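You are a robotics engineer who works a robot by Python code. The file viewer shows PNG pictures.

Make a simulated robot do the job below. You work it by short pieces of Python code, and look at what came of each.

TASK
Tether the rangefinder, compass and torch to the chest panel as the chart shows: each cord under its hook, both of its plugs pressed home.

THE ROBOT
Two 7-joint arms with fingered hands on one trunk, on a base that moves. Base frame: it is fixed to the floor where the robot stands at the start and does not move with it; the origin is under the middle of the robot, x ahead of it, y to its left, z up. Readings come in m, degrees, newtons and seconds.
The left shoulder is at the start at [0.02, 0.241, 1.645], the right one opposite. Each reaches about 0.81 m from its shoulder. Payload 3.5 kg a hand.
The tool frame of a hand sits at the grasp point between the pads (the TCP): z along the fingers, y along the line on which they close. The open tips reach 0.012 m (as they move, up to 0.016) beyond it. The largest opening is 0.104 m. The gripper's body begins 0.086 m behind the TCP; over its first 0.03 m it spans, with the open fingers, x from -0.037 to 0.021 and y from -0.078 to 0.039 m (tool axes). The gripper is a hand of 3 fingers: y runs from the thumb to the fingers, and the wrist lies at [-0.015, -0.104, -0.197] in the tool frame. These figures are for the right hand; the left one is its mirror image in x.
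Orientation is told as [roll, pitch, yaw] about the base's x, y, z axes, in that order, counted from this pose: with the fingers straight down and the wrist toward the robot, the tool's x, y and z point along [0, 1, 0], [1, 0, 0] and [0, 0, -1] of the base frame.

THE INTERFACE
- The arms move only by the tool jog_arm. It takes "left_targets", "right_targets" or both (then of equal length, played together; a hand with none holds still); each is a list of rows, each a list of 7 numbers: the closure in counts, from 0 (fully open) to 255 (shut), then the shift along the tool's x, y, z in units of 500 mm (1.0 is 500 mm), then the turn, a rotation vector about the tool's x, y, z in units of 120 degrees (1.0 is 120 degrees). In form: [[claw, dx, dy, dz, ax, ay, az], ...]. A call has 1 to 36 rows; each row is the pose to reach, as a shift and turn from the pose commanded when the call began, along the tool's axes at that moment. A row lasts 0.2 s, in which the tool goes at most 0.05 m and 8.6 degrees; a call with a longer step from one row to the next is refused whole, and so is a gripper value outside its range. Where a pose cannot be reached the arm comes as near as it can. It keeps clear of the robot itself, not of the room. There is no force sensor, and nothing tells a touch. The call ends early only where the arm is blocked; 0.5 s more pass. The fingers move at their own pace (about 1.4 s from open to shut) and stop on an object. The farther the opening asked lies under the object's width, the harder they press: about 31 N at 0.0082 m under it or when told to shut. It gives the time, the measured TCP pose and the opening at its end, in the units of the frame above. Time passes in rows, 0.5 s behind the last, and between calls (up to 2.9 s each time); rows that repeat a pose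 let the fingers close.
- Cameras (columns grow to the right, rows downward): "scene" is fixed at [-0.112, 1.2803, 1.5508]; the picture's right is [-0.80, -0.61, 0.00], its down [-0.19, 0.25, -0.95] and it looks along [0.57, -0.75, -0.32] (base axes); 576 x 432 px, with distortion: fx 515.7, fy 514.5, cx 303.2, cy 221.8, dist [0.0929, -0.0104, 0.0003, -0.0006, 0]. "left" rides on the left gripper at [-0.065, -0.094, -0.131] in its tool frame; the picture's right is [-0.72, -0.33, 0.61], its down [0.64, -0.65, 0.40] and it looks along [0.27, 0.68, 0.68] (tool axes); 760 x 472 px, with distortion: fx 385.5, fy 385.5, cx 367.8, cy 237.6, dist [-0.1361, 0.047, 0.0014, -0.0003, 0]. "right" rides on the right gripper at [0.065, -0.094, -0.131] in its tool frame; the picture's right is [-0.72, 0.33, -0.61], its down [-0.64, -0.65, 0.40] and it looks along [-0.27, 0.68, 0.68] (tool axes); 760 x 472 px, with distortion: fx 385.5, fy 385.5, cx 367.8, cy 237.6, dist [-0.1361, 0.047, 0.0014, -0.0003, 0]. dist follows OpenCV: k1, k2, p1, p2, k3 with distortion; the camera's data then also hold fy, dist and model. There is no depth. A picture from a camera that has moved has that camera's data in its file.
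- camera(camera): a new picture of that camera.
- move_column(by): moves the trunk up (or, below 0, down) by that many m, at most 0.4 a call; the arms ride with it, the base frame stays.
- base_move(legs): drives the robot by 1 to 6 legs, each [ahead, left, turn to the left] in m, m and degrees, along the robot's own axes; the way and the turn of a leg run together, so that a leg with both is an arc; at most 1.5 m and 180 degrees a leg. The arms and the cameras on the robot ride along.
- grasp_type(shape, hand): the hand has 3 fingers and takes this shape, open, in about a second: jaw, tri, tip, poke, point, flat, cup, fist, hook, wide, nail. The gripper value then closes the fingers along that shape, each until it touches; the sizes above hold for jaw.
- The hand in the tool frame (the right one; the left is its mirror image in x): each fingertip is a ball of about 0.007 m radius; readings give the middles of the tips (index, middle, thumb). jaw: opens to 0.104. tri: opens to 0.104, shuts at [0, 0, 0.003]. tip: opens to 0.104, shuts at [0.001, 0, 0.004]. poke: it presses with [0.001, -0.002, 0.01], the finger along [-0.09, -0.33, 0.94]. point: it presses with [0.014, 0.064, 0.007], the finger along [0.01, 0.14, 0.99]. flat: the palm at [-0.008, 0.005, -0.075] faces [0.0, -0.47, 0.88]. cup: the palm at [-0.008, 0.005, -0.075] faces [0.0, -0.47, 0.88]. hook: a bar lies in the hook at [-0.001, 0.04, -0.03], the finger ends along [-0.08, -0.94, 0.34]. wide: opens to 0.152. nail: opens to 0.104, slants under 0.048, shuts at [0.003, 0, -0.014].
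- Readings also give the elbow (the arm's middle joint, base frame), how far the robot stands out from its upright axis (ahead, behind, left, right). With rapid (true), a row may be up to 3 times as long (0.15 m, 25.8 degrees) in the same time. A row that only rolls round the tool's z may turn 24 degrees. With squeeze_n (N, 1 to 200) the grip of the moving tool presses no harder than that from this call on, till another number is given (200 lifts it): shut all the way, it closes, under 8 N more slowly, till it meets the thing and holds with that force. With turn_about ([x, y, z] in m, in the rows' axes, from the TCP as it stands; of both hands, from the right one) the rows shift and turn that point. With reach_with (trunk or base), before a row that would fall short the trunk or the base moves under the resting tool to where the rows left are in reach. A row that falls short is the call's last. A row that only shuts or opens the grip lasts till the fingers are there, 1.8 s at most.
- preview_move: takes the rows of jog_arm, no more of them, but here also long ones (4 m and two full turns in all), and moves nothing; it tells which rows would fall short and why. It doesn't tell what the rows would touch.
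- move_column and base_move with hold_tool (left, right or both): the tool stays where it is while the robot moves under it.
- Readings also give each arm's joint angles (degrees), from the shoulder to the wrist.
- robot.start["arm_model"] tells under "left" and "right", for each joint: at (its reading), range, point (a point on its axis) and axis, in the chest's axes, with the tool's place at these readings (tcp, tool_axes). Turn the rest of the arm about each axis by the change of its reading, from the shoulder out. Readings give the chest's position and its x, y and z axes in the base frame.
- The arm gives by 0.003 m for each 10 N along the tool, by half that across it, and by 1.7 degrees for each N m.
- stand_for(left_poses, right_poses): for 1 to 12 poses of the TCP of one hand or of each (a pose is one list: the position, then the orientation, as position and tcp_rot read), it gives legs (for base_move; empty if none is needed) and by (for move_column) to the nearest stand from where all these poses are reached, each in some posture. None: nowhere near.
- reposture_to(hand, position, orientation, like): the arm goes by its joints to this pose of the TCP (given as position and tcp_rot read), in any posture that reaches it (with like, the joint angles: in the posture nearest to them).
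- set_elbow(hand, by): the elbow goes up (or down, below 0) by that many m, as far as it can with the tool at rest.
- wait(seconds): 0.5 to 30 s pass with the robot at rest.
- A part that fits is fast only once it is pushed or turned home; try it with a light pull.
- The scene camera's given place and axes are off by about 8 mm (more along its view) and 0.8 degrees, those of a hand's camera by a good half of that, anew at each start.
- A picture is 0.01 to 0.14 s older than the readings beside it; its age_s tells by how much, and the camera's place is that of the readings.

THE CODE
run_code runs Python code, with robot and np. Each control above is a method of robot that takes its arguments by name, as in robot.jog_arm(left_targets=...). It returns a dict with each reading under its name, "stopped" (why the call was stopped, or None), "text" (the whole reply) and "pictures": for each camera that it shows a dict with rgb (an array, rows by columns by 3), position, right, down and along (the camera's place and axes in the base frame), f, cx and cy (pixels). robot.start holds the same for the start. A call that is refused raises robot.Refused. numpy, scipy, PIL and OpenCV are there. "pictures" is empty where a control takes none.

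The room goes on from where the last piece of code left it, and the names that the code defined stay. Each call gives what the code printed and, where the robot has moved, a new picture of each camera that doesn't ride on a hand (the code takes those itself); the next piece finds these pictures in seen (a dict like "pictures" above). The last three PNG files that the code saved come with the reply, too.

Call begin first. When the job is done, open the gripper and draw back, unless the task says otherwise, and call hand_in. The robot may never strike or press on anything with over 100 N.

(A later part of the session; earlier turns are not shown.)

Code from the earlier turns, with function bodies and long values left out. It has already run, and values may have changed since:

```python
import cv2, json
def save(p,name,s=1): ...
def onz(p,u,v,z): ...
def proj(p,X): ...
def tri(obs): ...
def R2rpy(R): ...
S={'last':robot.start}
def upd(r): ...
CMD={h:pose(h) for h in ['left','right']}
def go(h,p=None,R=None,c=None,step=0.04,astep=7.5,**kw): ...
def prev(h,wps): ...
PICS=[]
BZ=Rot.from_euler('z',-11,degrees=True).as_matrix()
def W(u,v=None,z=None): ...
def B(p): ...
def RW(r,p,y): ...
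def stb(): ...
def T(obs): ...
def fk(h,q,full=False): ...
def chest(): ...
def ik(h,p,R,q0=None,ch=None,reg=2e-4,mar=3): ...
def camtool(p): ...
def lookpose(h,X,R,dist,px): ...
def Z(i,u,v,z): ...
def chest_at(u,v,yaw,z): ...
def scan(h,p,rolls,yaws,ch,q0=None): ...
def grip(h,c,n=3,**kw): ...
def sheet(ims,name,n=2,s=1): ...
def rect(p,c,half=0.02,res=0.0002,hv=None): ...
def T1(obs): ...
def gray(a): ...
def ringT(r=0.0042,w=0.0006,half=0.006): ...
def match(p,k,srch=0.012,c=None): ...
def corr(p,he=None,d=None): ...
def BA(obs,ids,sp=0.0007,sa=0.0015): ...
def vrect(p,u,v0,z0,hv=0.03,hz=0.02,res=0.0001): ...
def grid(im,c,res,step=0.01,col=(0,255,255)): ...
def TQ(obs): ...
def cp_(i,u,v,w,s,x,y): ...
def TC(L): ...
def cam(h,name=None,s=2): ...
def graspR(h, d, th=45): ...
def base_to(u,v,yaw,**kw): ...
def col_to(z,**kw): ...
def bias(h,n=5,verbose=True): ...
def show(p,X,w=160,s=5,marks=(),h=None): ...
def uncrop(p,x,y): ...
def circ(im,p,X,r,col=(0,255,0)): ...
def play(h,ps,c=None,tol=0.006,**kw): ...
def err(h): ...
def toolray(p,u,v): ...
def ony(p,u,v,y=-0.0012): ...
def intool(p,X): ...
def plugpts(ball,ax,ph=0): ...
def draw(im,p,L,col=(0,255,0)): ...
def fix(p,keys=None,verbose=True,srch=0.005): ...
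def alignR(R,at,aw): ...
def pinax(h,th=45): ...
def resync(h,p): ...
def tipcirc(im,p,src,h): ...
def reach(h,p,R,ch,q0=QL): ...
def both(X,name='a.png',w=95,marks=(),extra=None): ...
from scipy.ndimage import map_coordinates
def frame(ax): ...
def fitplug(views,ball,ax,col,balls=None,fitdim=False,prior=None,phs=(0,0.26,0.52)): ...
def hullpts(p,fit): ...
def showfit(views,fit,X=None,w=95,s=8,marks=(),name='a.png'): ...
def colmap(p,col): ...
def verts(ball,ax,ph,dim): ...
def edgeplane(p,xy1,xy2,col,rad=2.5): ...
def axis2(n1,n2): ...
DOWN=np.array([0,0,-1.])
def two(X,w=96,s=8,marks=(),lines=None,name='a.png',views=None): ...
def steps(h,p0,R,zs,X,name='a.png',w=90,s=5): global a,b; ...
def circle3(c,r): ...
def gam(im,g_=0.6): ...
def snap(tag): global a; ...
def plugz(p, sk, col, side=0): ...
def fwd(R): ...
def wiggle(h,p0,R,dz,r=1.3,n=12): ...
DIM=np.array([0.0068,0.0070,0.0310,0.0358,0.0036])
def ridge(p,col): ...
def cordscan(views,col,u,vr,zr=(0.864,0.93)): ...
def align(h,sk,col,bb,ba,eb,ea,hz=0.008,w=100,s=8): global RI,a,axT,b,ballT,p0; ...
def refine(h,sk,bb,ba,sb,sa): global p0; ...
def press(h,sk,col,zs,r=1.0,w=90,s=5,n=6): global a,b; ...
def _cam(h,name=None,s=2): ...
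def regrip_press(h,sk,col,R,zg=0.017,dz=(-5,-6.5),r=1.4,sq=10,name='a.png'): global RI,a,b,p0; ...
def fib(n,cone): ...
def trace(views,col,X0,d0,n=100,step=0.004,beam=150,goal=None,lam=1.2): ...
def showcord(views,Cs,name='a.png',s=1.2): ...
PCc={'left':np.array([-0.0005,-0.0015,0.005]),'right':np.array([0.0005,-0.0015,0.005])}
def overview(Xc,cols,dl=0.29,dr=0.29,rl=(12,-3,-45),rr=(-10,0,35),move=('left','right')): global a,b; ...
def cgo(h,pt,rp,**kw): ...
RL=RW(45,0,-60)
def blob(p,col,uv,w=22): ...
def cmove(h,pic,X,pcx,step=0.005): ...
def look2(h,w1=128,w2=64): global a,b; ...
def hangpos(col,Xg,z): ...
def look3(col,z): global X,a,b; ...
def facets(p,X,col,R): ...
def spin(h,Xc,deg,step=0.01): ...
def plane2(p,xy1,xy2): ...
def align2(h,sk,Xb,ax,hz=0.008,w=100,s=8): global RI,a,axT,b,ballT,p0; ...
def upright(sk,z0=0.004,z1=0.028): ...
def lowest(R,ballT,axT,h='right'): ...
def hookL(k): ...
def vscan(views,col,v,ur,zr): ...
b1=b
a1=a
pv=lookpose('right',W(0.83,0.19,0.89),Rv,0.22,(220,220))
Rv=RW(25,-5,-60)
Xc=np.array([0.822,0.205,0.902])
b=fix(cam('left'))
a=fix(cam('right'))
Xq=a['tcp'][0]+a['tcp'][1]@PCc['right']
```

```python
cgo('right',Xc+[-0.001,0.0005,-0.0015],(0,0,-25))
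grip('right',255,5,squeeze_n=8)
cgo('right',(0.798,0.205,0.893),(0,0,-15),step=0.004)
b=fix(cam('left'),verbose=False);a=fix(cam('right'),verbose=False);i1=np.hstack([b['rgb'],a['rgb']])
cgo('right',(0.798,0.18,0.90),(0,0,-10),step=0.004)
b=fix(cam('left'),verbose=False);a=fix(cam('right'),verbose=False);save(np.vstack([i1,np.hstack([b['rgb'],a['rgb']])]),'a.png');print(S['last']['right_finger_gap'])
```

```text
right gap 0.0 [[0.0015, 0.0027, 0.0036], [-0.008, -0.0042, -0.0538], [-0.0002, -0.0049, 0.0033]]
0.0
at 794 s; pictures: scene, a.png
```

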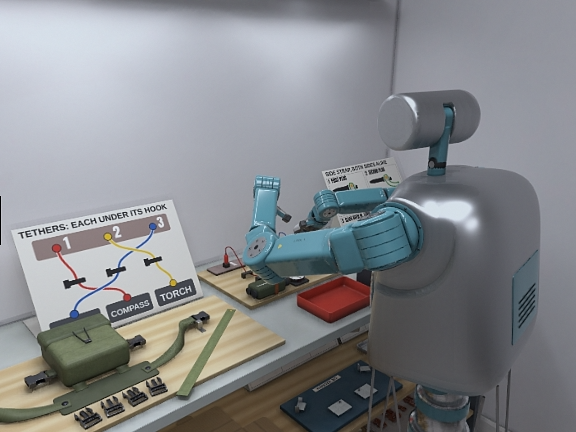

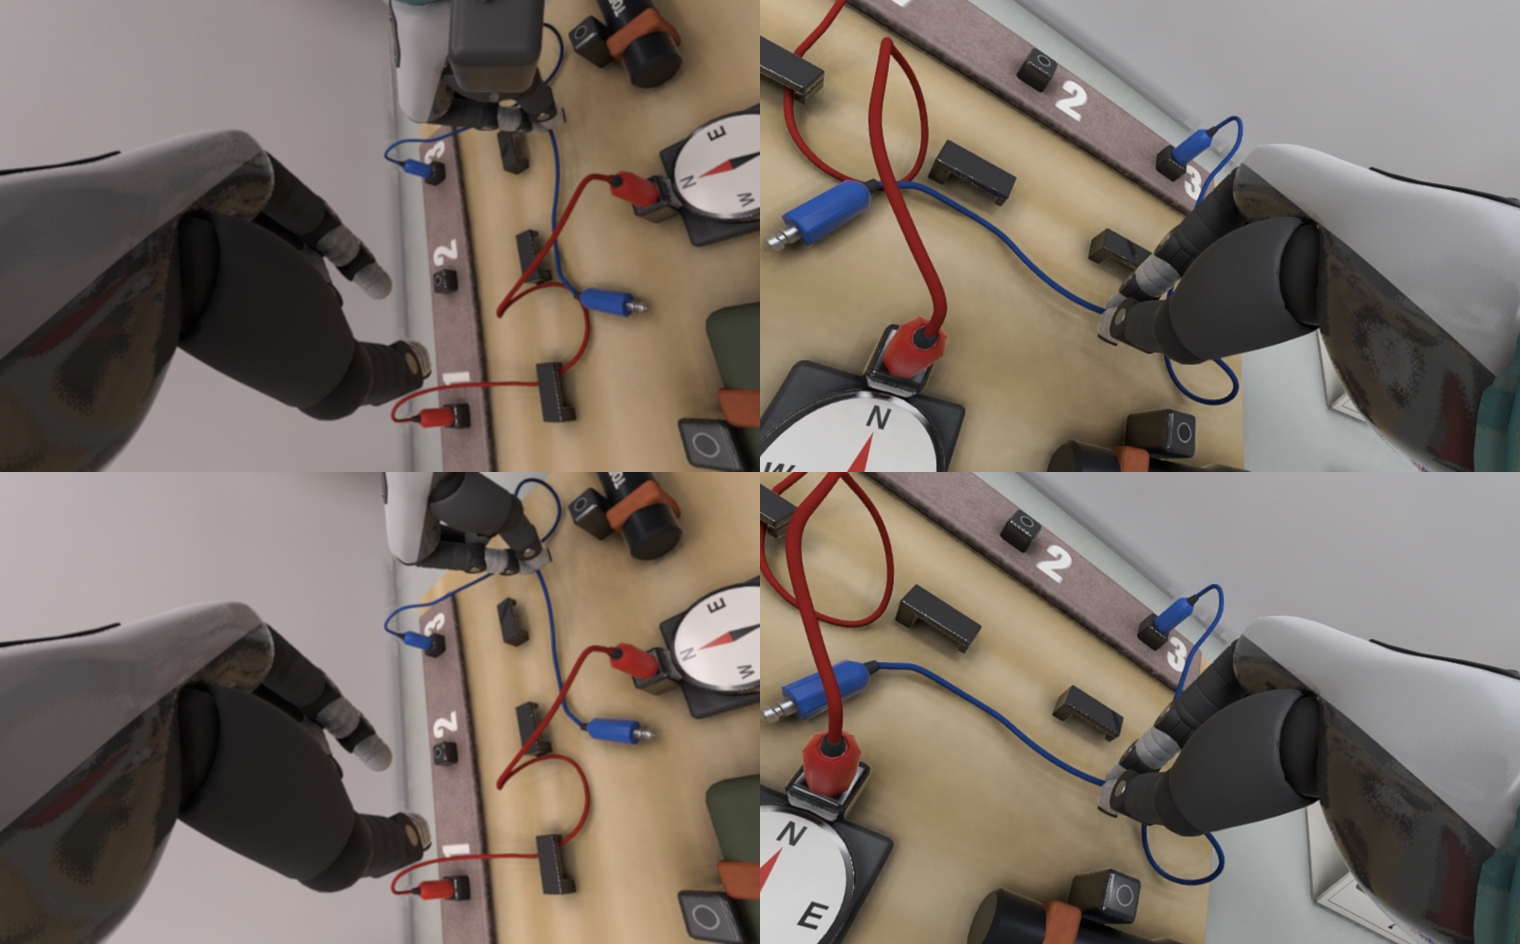

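```python
go('left',W(0.74,0.36,1.06),RW(35,0,-55),step=0.03)
cgo('right',(0.815,0.145,0.95),(0,0,0),step=0.006)
cgo('right',(0.825,0.15,1.02),(0,0,15),step=0.006)
a0=cam('right');b0=cam('left')
cgo('right',(0.84,0.21,1.12),(-10,0,35),step=0.008)
upd(robot.wait(seconds=2))
b=fix(cam('left'));a=fix(cam('right'));save(np.vstack([np.hstack([b0['rgb'],a0['rgb']]),np.hstack([b['rgb'],a['rgb']])]),'a.png');stb()
```

```text
fix ['to', 'rf', 'n1', 'n2', 'cc', 'btn'] [-0.3  0.6 -0.3] [0.04 0.06 0.01] res 0.325
fix ['s2', 'n1', 'n2', 'n3'] [ 0.3  0.7 -0.5] [ 0.05 -0.02 -0.01] res 0.25
left B [0.7425 0.3595 1.0597] [ 34.9   0.1 -54.9] gap 0.0249 tip q [72.0, 8.7, -56.1, 100.4, 32.3, -85.3, -9.0] elb [0.478 0.601 1.096]
right B [0.8425 0.2105 1.1232] [-9.5  0.3 34.9] gap 0.0 tip q [98.1, 34.5, -70.0, 82.2, 66.4, -79.3, 18.5] elb [ 0.586 -0.04   1.222]
t 807.2 base [0.1912 0.2735] 11.1 chest [0.2347 0.2849 1.2119] [0.9924, 0.0011, -0.1227] [-0.307, 0.447] [0.669, 0.24, 0.325, 0.464]
at 807 s; pictures: scene, a.png
```

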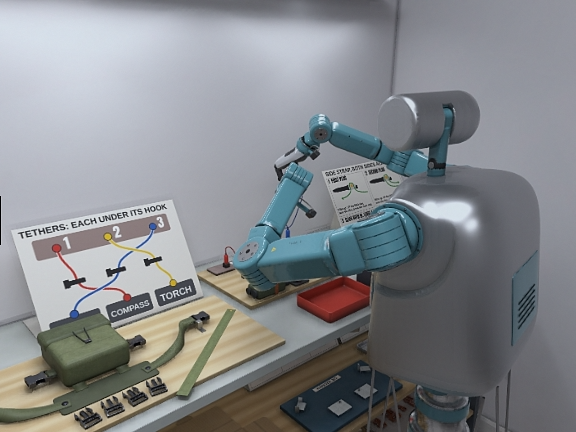

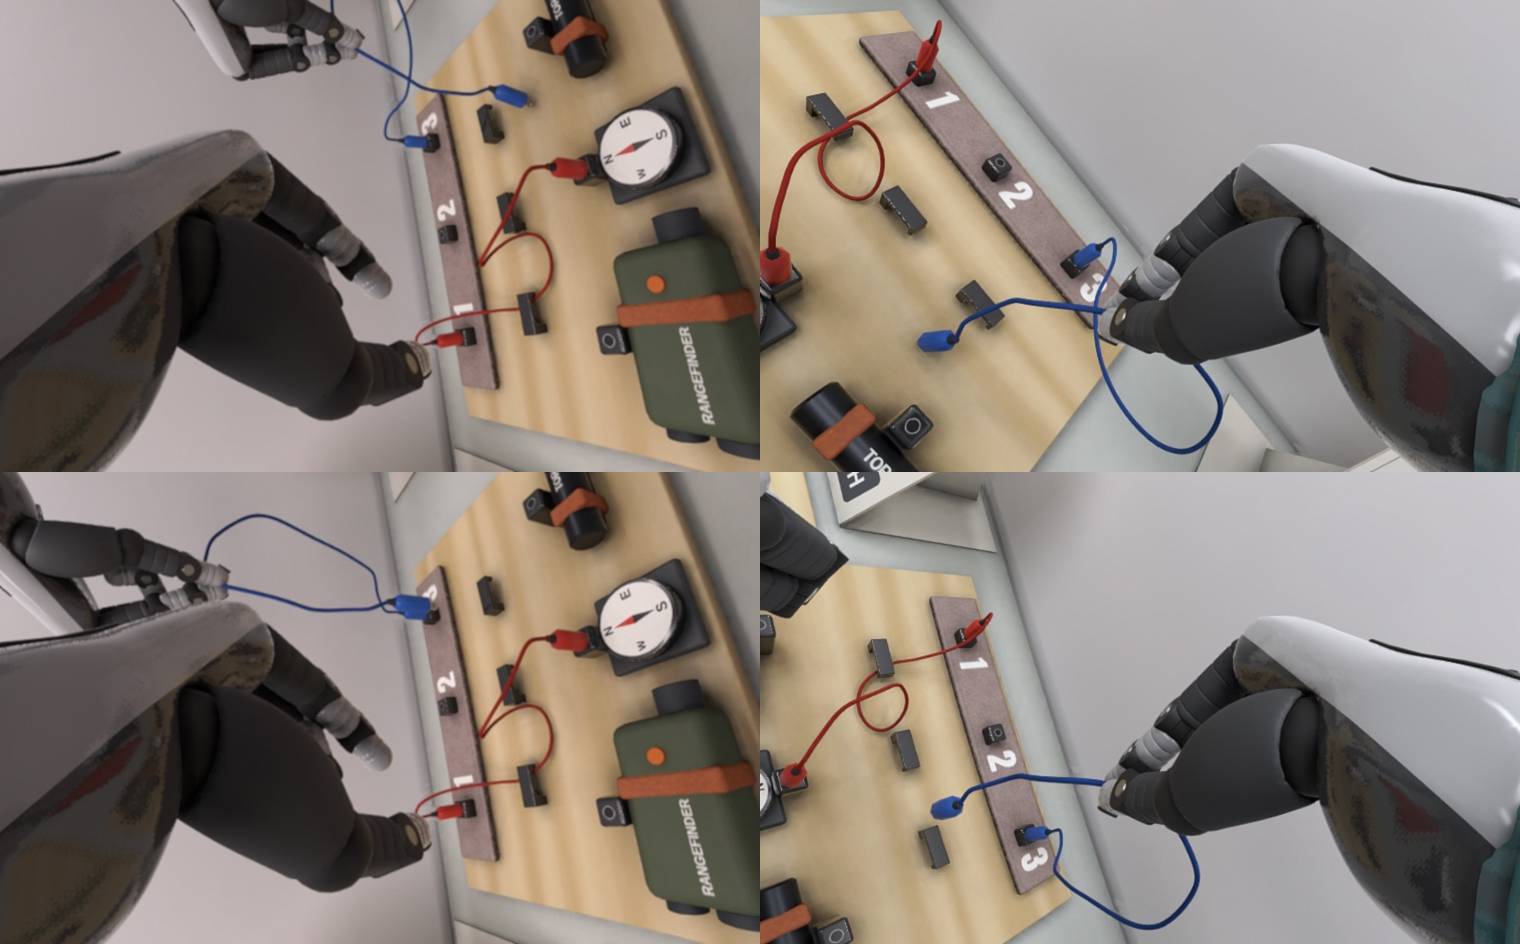

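```python
cgo('right',(0.825,0.235,1.13),(-10,0,35),step=0.006)
r_=base_to(0.195,0.23,2,hold_tool='both')
go('left',W(0.745,0.245,1.02),RL,step=0.02,c=185)
upd(robot.wait(seconds=3))
b=fix(cam('left'));a=fix(cam('right'));stb()
ua=blob(a,'blue',(185,335),25);X=onz(a,*ua,1.0);both(X,marks=[X])
```

```text
fix ['to', 'n2', 'n3', 'cc'] [-0.6 -0.3  0.3] [-0.05 -0.02 -0.02] res 0.1
fix ['s2', 'rf', 'n1'] [ 0.8 -0.7  0. ] [-0.03 -0.04 -0.01] res 0.125
left B [0.7439 0.2445 1.0216] [ 44.9   0.1 -60. ] gap 0.028 tip q [65.8, 11.6, -63.7, 107.2, 16.0, -84.7, -4.1] elb [0.514 0.519 1.067]
right B [0.8275 0.2355 1.1331] [-9.8  0.3 35.1] gap 0.0 tip q [101.4, 9.5, -72.0, 65.6, 64.5, -77.6, 18.4] elb [ 0.568 -0.017  1.243]
t 817.0 base [0.1964 0.2346] 1.8 chest [0.2381 0.2359 1.2128] [0.98, -0.157, -0.122] [-0.307, 0.447] [0.671, 0.24, 0.339, 0.337]
at 817 s; pictures: scene, a.png
```

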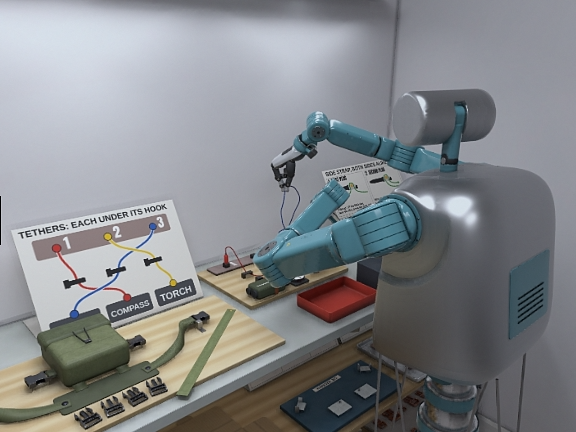

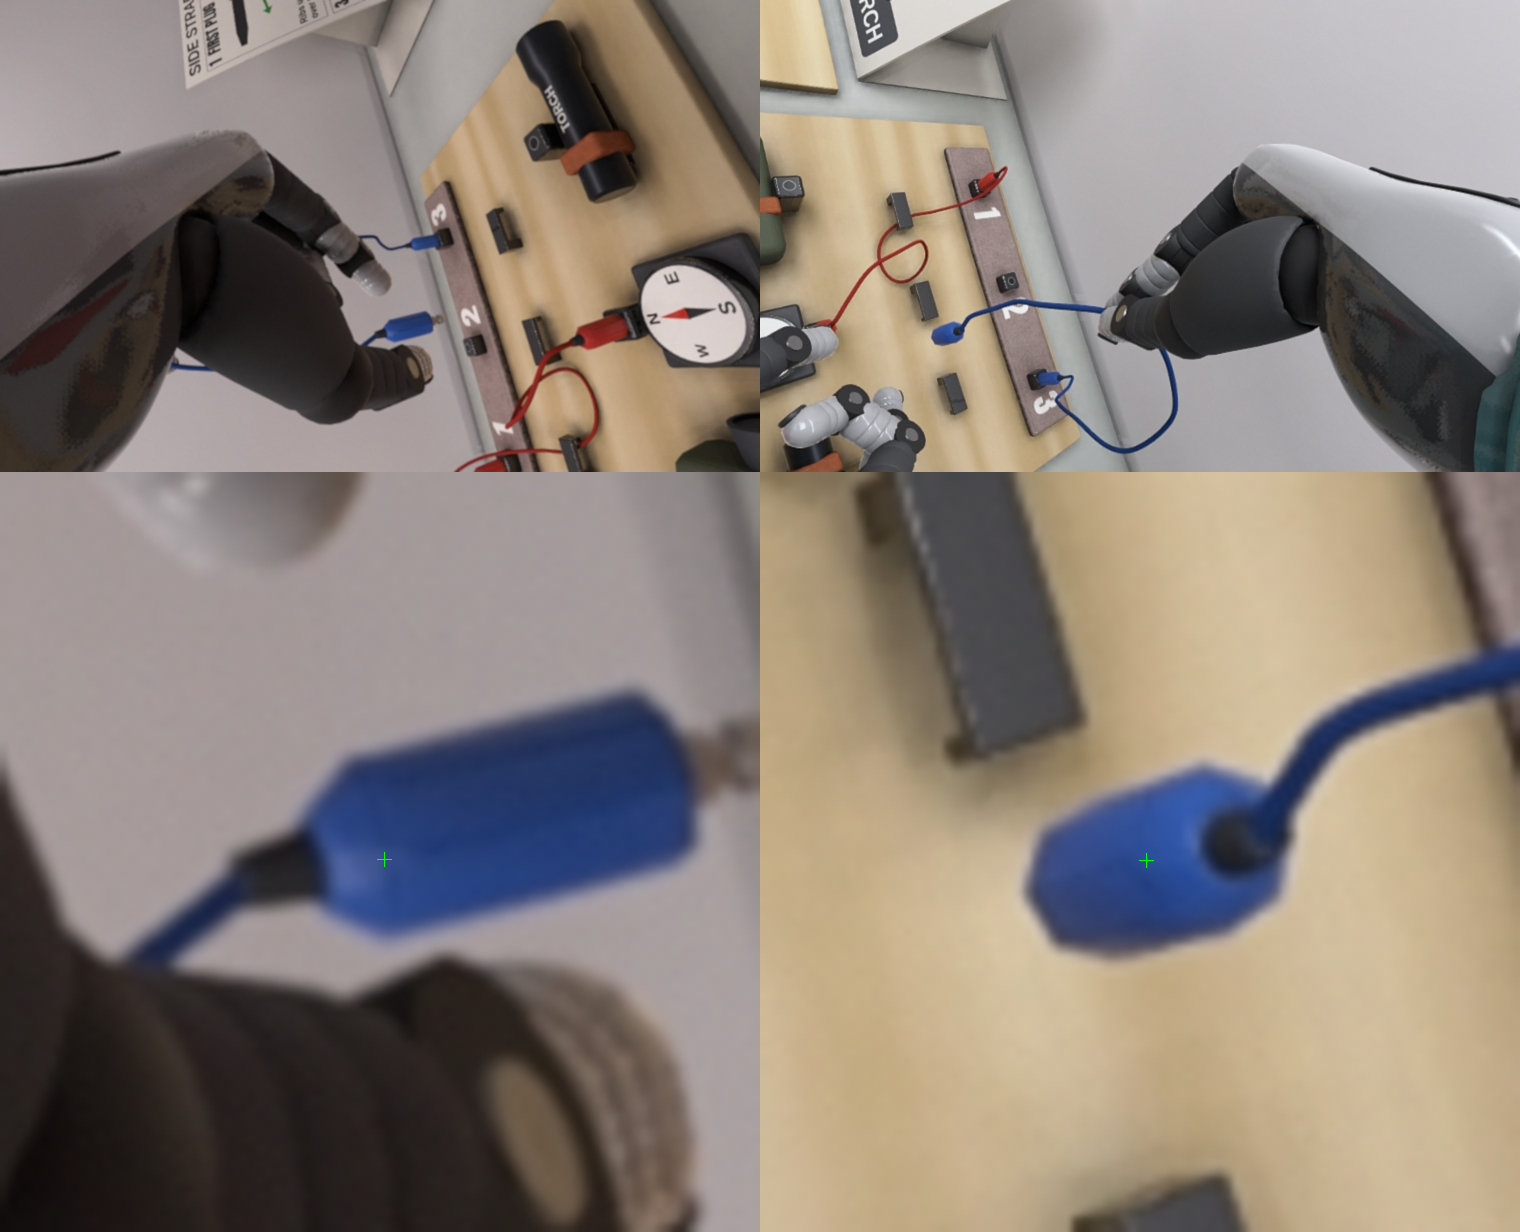

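```python
from scipy.spatial import ConvexHull
print(DIM)
Xm,e=tri([uncrop(b,505,812-472),uncrop(a,1146-760,862-472)]);print(B(Xm),e)
def fitshow(Xm,col,ax0=DOWN,name='a.png',w=80,s=9):
    ft=fitplug([b,a],Xm+ax0*0.0205,ax0,col,phs=(0,0.2,0.4,0.6));V=verts(*ft[:4]);ims=[]
    for p in (b,a):
        im=show(p,ft[0]-ft[1]*0.02,w,s);L=[]
        for k in range(8):
            nrm=V[k]-V[:8].mean(0)
            if nrm@(p['position']-V[k])>0: L.append(V[[k,k+8,k+16]])
        draw(im,p,L,(255,255,0));draw(im,p,[hullpts(p,ft)]);ims.append(im)
    save(np.hstack(ims),name)
    nf=(V[0]+V[1])/2-V[:8].mean(0);nf=B(nf);az=np.degrees(np.arctan2(nf[1],nf[0]))%45
    print('ball',B(ft[0]),'axis',B(ft[1]),'flat azimuth mod45',round(az,1),'q',round(ft[4],2));return ft
ft=fitshow(Xm,'blue')
```

```text
[0.0068 0.007  0.031  0.0358 0.0036]
[0.8097 0.2501 0.9884] [0.0004 0.0004]
ball [0.8113 0.25   0.9687] axis [ 0.0189  0.0023 -0.9998] flat azimuth mod45 8.4 q 0.78
at 817 s; pictures: a.png
```

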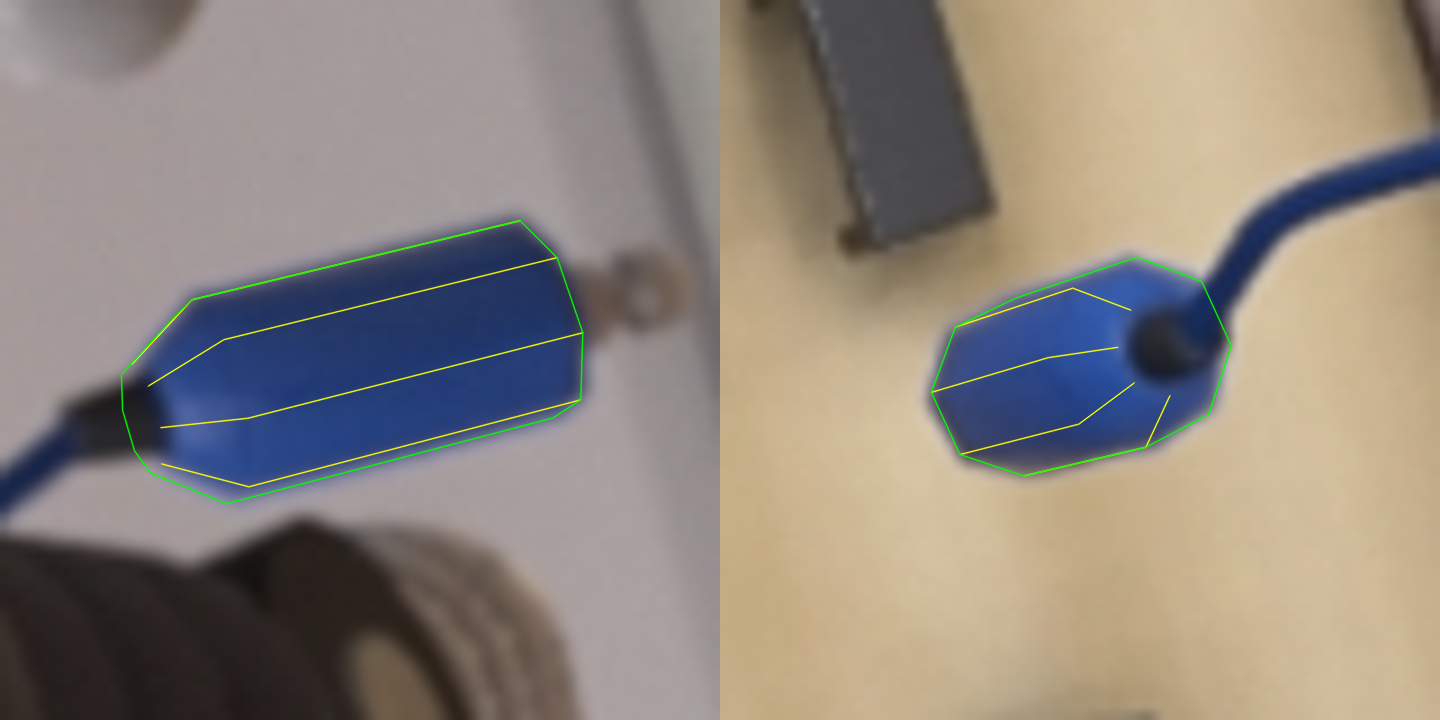

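```python
RT=RW(45,0,-81.6);Xg=ft[0]-ft[1]*0.023;pcg=np.array([-0.0007,-0.0015,0.0033])
print(ik('left',Xg-RT@pcg,RT)[:2])
resync('left',b)
go('left',Xg-RT@pcg-fwd(RT)*0.045,RT,step=0.012,astep=5)
go('left',Xg-RT@pcg-fwd(RT)*0.018,RT,step=0.006)
b=fix(cam('left'));a=fix(cam('right'));print(intool(b,Xg))
print(cmove('left',b,Xg,pcg,0.005))
grip('left',205,3);upd(robot.wait(seconds=1))
b=fix(cam('left'));a=fix(cam('right'))
def chk(col,Xg,R):
    ft=fitshow(Xg+DOWN*0.0025,col,name='b.png');Xg=ft[0]-ft[1]*0.023;t=intool(b,Xg);print(t,'out',(t[0]+t[2])*0.707,'down',(t[2]-t[0])*0.707)
    ib=show(b,Xg,128,6,[Xg]);ia=show(a,Xg,64,12,[Xg]);tipcirc(ia,a,b,'left');tipcirc(ib,b,b,'left');save(np.hstack([ib,ia]),'a.png');return ft,Xg
ft,Xg=chk('blue',Xg,RT)
```

```text
(array([ 67.109 ,  17.8621, -61.2343,  91.6561,  39.1421, -55.5957, -33.6898]), np.float64(6.338222137270963e-06))
fix ['to', 'n2', 'n3'] [-0.2 -0.7  0.6] [-0.02 -0.01  0.02] res 0.2
fix ['s2', 'n1'] [ 0.6 -0.6  0.3] [-0.02 -0.03 -0.03] res 0.1
[ 0.0121 -0.0024  0.0148]
[16.8786  3.3376  1.0151]
left gap 0.0202 [[0.0004, 0.0165, 0.0041], [0.0096, -0.0033, -0.0475], [0.0001, -0.0188, 0.0037]]
fix ['s2', 'to', 'n2', 'n3'] [ 0.4 -1.  -1. ] [-0.01  0.01 -0.  ] res 0.175
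fix ['s2', 'n1'] [ 0.6 -0.6  0.3] [-0.02 -0.03 -0.03] res 0.1
ball [0.8115 0.2454 0.9693] axis [ 0.0068 -0.2201 -0.9755] flat azimuth mod45 37.4 q 0.75
[-0.0006 -0.0018  0.0024] out 0.0012586013141141414 down 0.002073748456912411
at 823 s; pictures: scene, b.png, a.png
```

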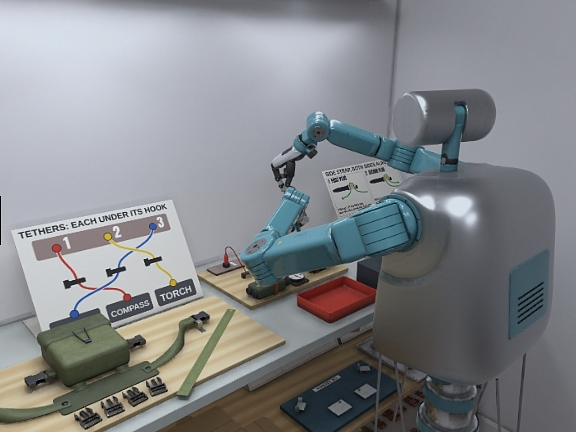

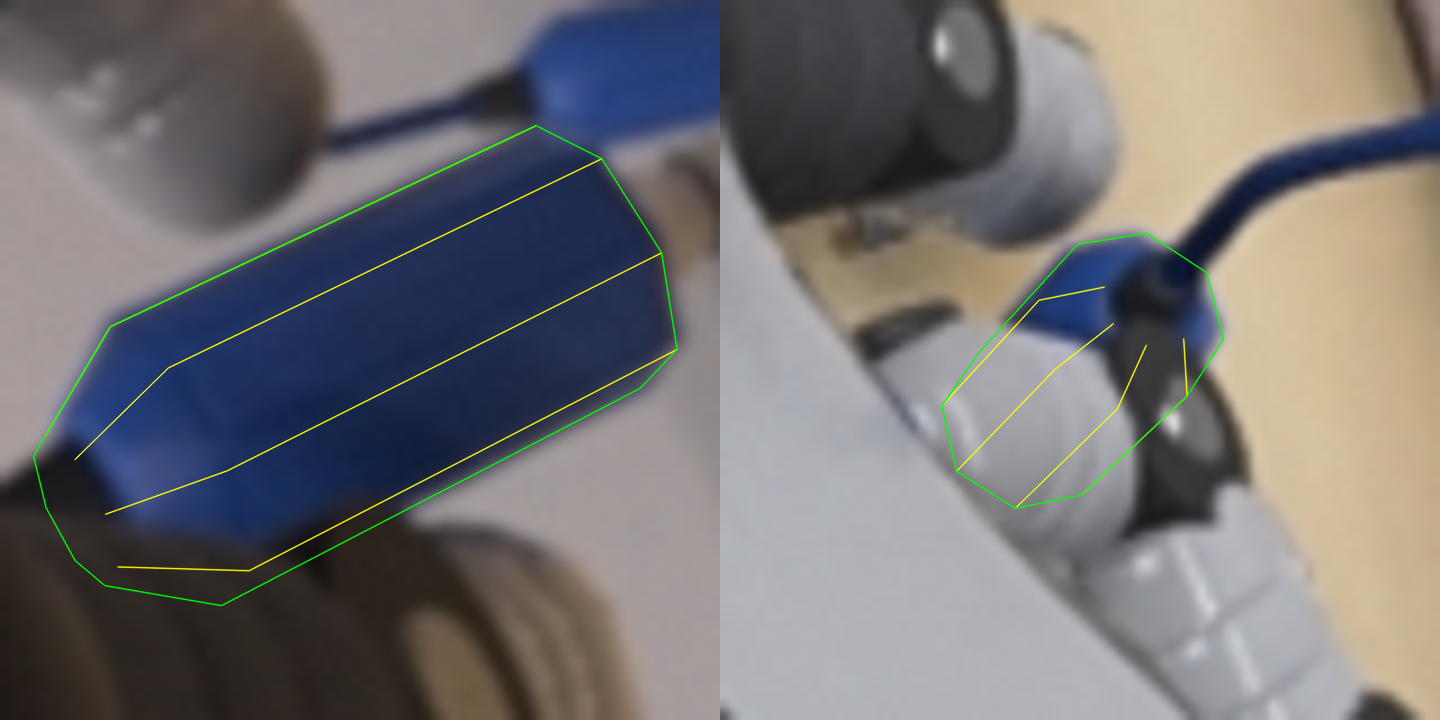

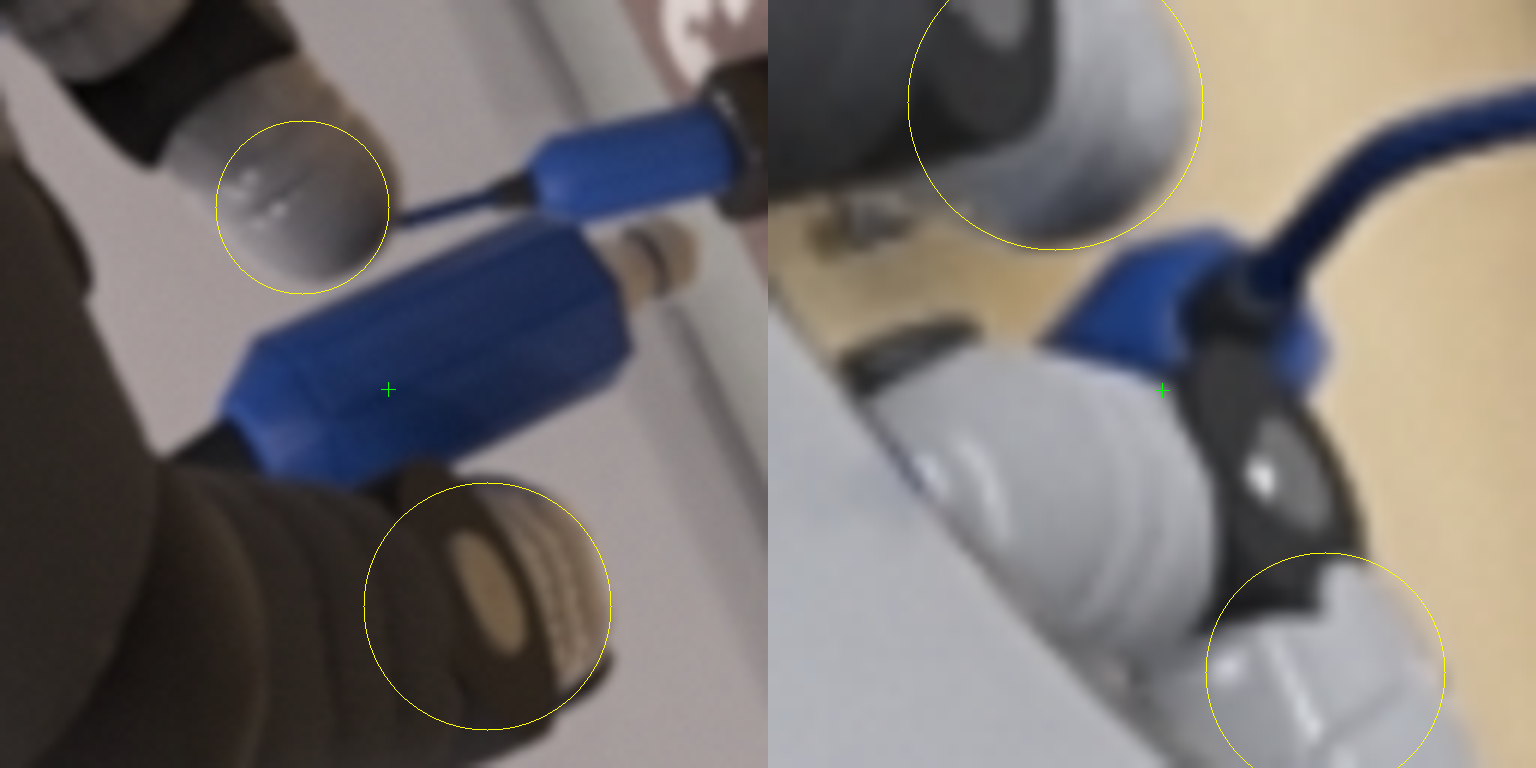

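```python
upd(robot.wait(seconds=1.3));b=fix(cam('left'),verbose=False);a=fix(cam('right'),verbose=False)
ft,Xg=chk('blue',Xg,RT);save(np.hstack([b['rgb'],a['rgb']]),'c.png')
```

```text
ball [0.8124 0.2452 0.9693] axis [ 0.0381 -0.2287 -0.9727] flat azimuth mod45 36.8 q 0.77
[-0.0005 -0.002   0.0025] out 0.0014077543410764882 down 0.0021601149535825314
at 825 s; pictures: scene, b.png, a.png, c.png
```

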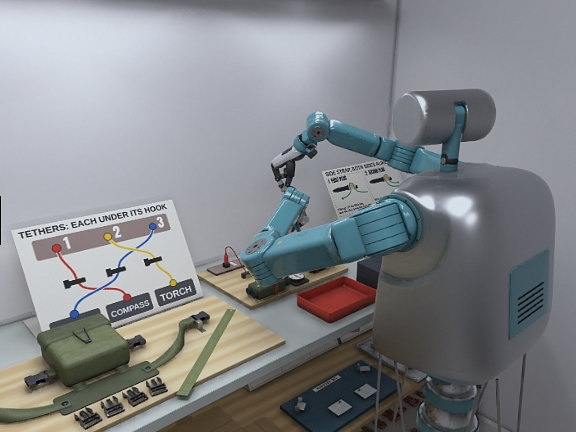

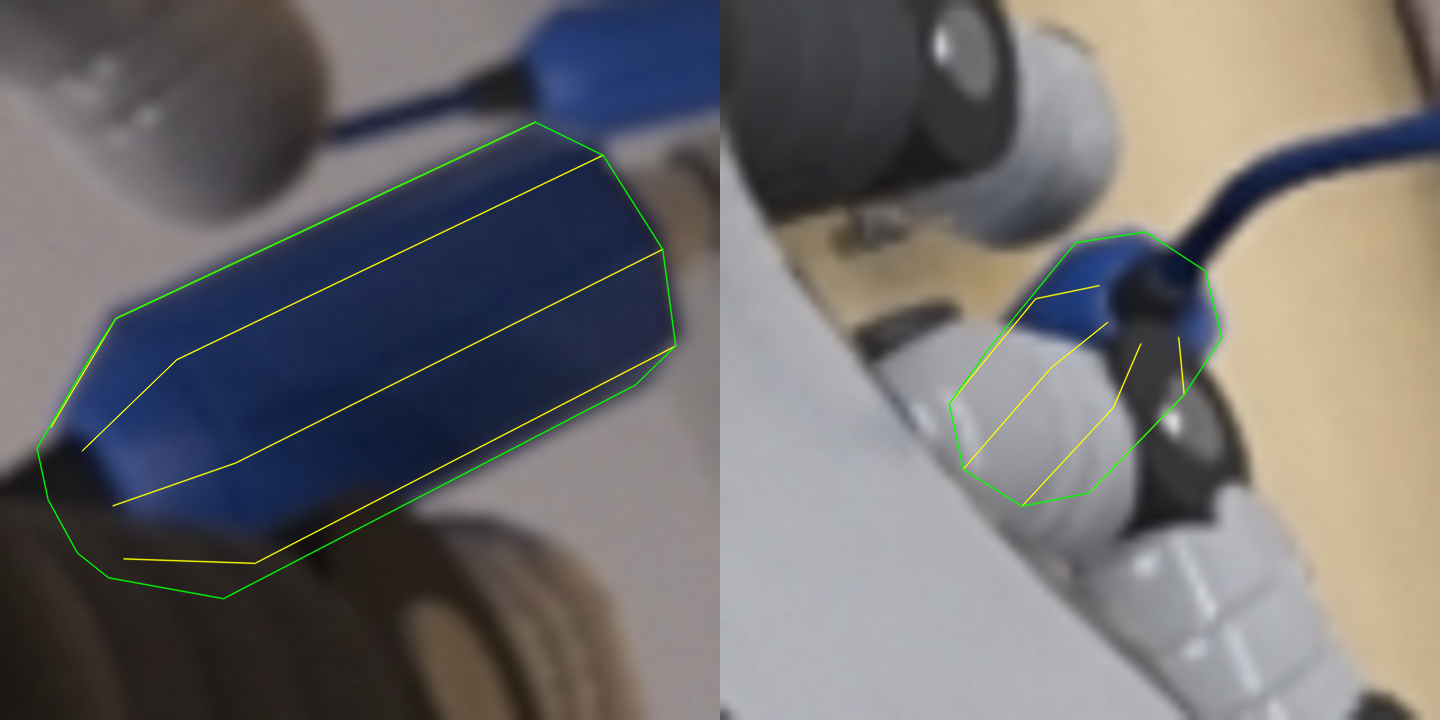

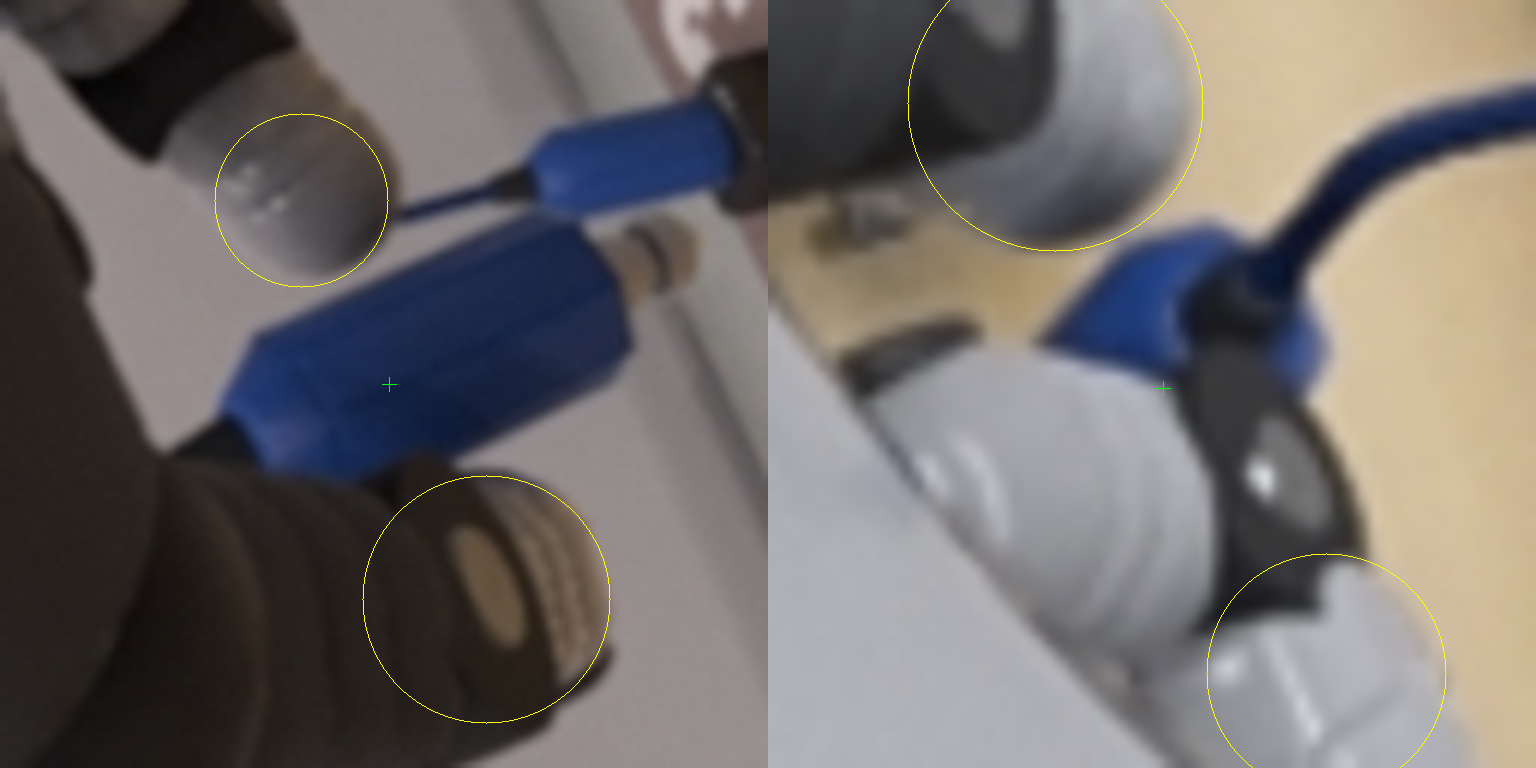

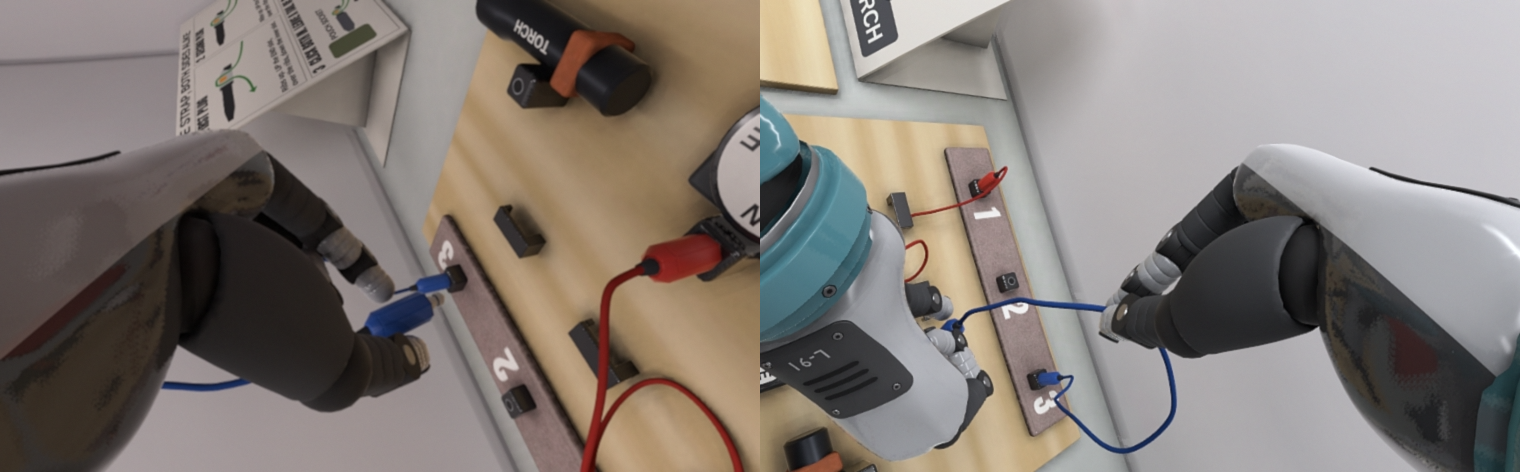

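```python
def gripR(h,ft,az,th=45):
    V=verts(*ft[:4]);c=V[:8].mean(0);N=[(V[k]+V[(k+1)%8])/2-c for k in range(8)];t=W(np.cos(np.radians(az)),np.sin(np.radians(az)),0)
    y=max(N,key=lambda n:n@t);y/=np.linalg.norm(y);d=ft[1];at=pinax(h,th)
    return np.array([d,y,np.cross(d,y)]).T@np.array([at,[0,1,0],np.cross(at,[0,1,0])])
def outv(h,R): return R@(np.array([1,0,1.]) if h=='left' else np.array([-1,0,1.]))/np.sqrt(2)
grip('left',180,3)
go('left',CMD['left'][0]-fwd(RT)*0.035,RT,step=0.006)
RT=gripR('left',ft,-55);print(R2rpy(BZ.T@RT))
go('left',Xg-RT@pcg-outv('left',RT)*0.035,RT,step=0.008,astep=5)
b=fix(cam('left'),verbose=False);a=fix(cam('right'),verbose=False)
ft=fitshow(Xg+DOWN*0.0025,'blue',ft[1],name='b.png');Xg=ft[0]-ft[1]*0.023
RT2=gripR('left',ft,-55);print(R2rpy(BZ.T@RT2),intool(b,Xg))
```

```text
left gap 0.0279 [[-0.0011, 0.0221, 0.0038], [0.0096, -0.0033, -0.0475], [-0.0001, -0.0233, 0.0032]]
[ 38.8528 -11.9374 -53.0275]
Traceback (most recent call last):
  File "code165", line 11, in <module>
    ft=fitshow(Xg+DOWN*0.0025,'blue',ft[1],name='b.png');Xg=ft[0]-ft[1]*0.023
  File "code162", line 5, in fitshow
    ft=fitplug([b,a],Xm+ax0*0.0205,ax0,col,phs=(0,0.2,0.4,0.6));V=verts(*ft[:4]);ims=[]
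  File "code58", line 40, in fitplug
    s=least_squares(f,x,loss='cauchy',x_scale=0.001,max_nfev=25);x=s.x
  File "code58", line 35, in f
    uv=proj(p,V);r.append(((uv[I]*(1-T_)+uv[J]*T_-Y)*N).sum(1)/0.35)
                            ~~^^^
IndexError: arrays used as indices must be of integer (or boolean) type
at 830 s; pictures: scene
```

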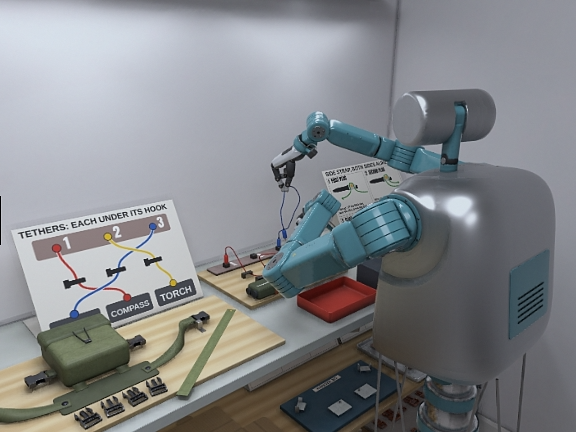

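```python
i0=show(a,Xg,80,9);draw(i0,a,[hullpts(a,ft)]);save(i0,'c.png')
print(cmove('left',b,Xg,pcg,0.005));upd(robot.wait(seconds=1))
b=fix(cam('left'),verbose=False);a=fix(cam('right'),verbose=False)
def chk(col,ft):
    ft=fitshow(ft[0]-ft[1]*0.0205,col,ft[1],name='b.png');Xg=ft[0]-ft[1]*0.023;t=intool(b,Xg);print(t,'out',(t[0]+t[2])*0.707,'down',(t[2]-t[0])*0.707)
    print('want',R2rpy(BZ.T@gripR('left',ft,R2rpy(BZ.T@b['tcp'][1])[2])),'have',R2rpy(BZ.T@b['tcp'][1]))
    ib=show(b,Xg,128,6,[Xg]);ia=show(a,Xg,64,12,[Xg]);tipcirc(ia,a,b,'left');tipcirc(ib,b,b,'left');save(np.hstack([ib,ia]),'a.png');return ft,Xg
ft,Xg=chk('blue',ft)
```

```text
[26.7344 20.2674 -3.5362]
ball [0.8165 0.246  0.9688] axis [ 0.1553 -0.2034 -0.9667] flat azimuth mod45 1.5 q 0.84
[-0.0004 -0.0021  0.0049] out 0.003225784934803449 down 0.0037235782942504833
want [ 42.6718 -14.6477 -43.5177] have [ 38.801  -12.32   -52.7373]
at 833 s; pictures: scene, c.png, b.png, a.png
```

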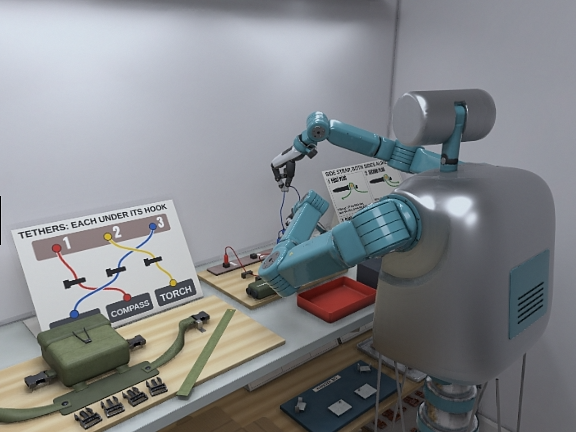

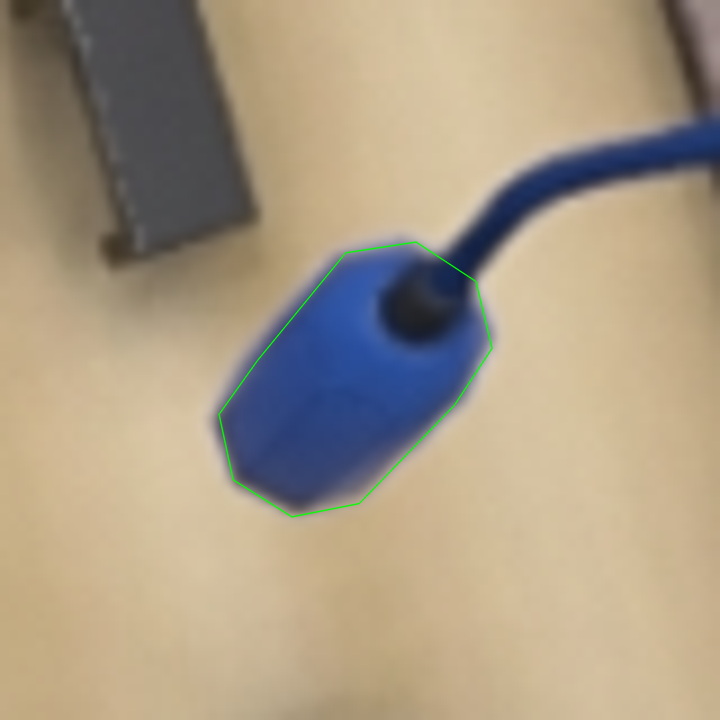

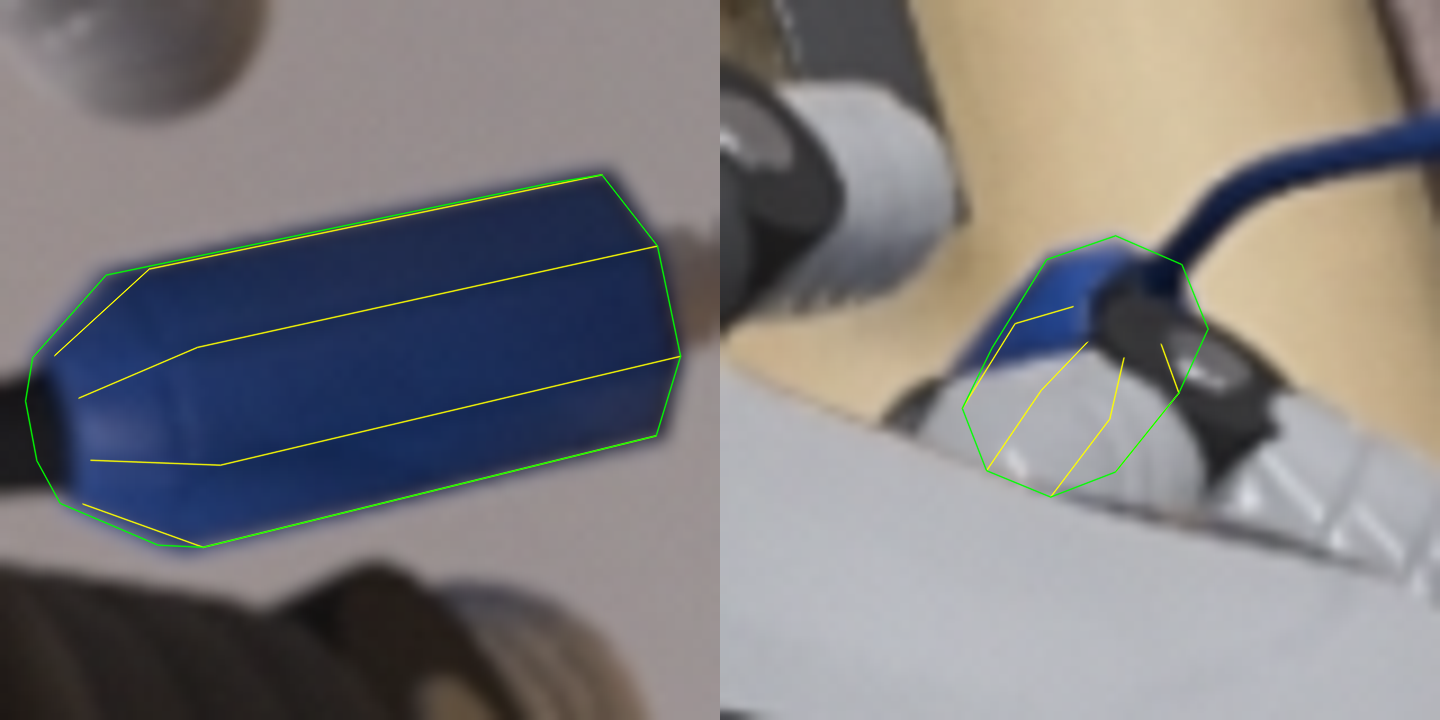

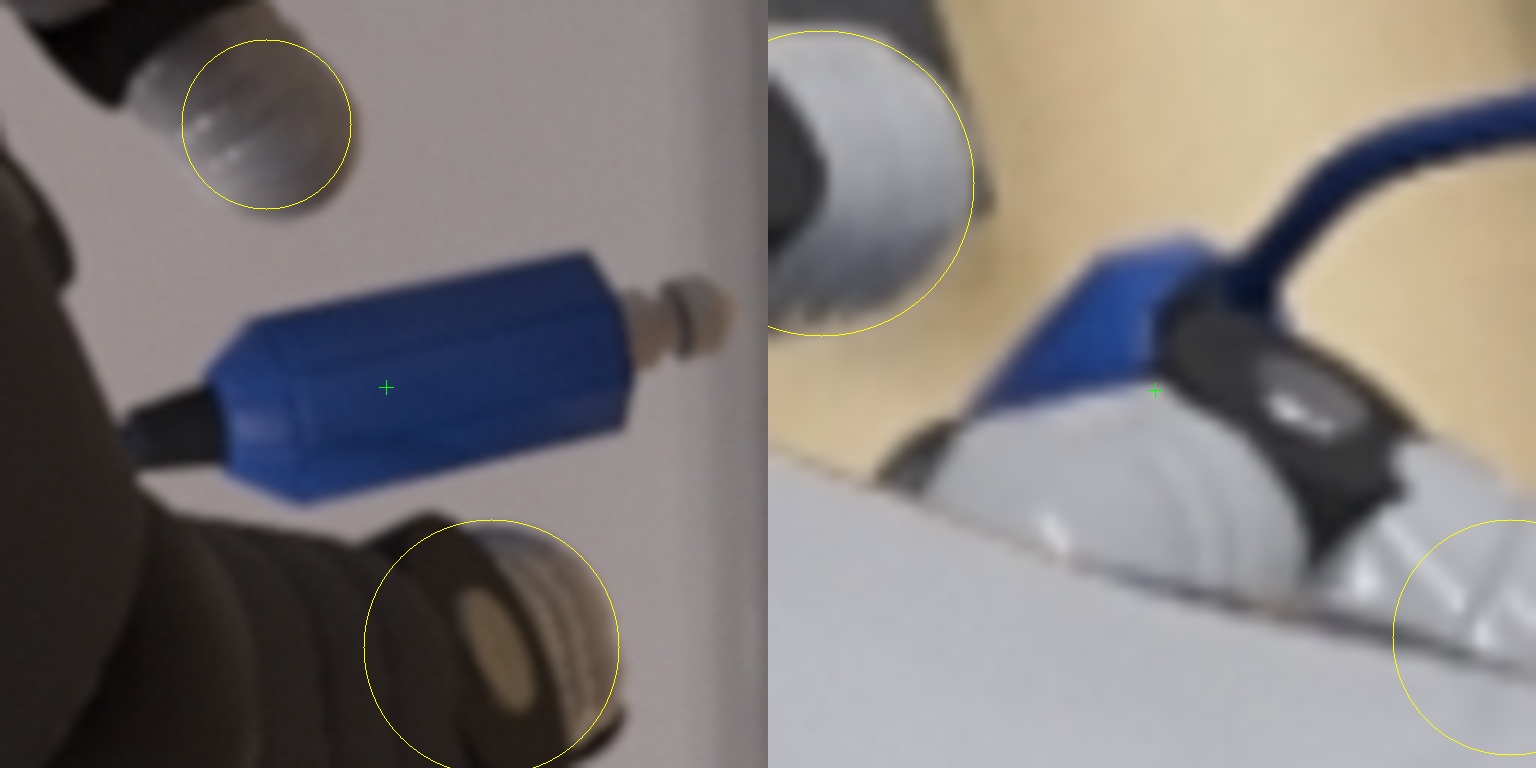

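```python
a_now=a;a=fix(PICS[a_now['id']-2]);print(B(a['position']),B(a_now['position']))
ft,Xg=chk('blue',ft);a=a_now
```

```text
fix ['s2', 'rf', 'n1'] [ 0.8 -0.5 -0.1] [-0.03 -0.05  0.01] res 0.175
[0.7012 0.2534 1.2502] [0.7012 0.2533 1.2503]
ball [0.8122 0.2458 0.9696] axis [ 0.0375 -0.2123 -0.9765] flat azimuth mod45 44.2 q 0.79
[-0.0006 -0.0028  0.0032] out 0.0018481799198462941 down 0.0027067419701425365
want [ 38.039  -10.3451 -45.7726] have [ 38.801  -12.32   -52.7373]
at 833 s; pictures: b.png, a.png
```

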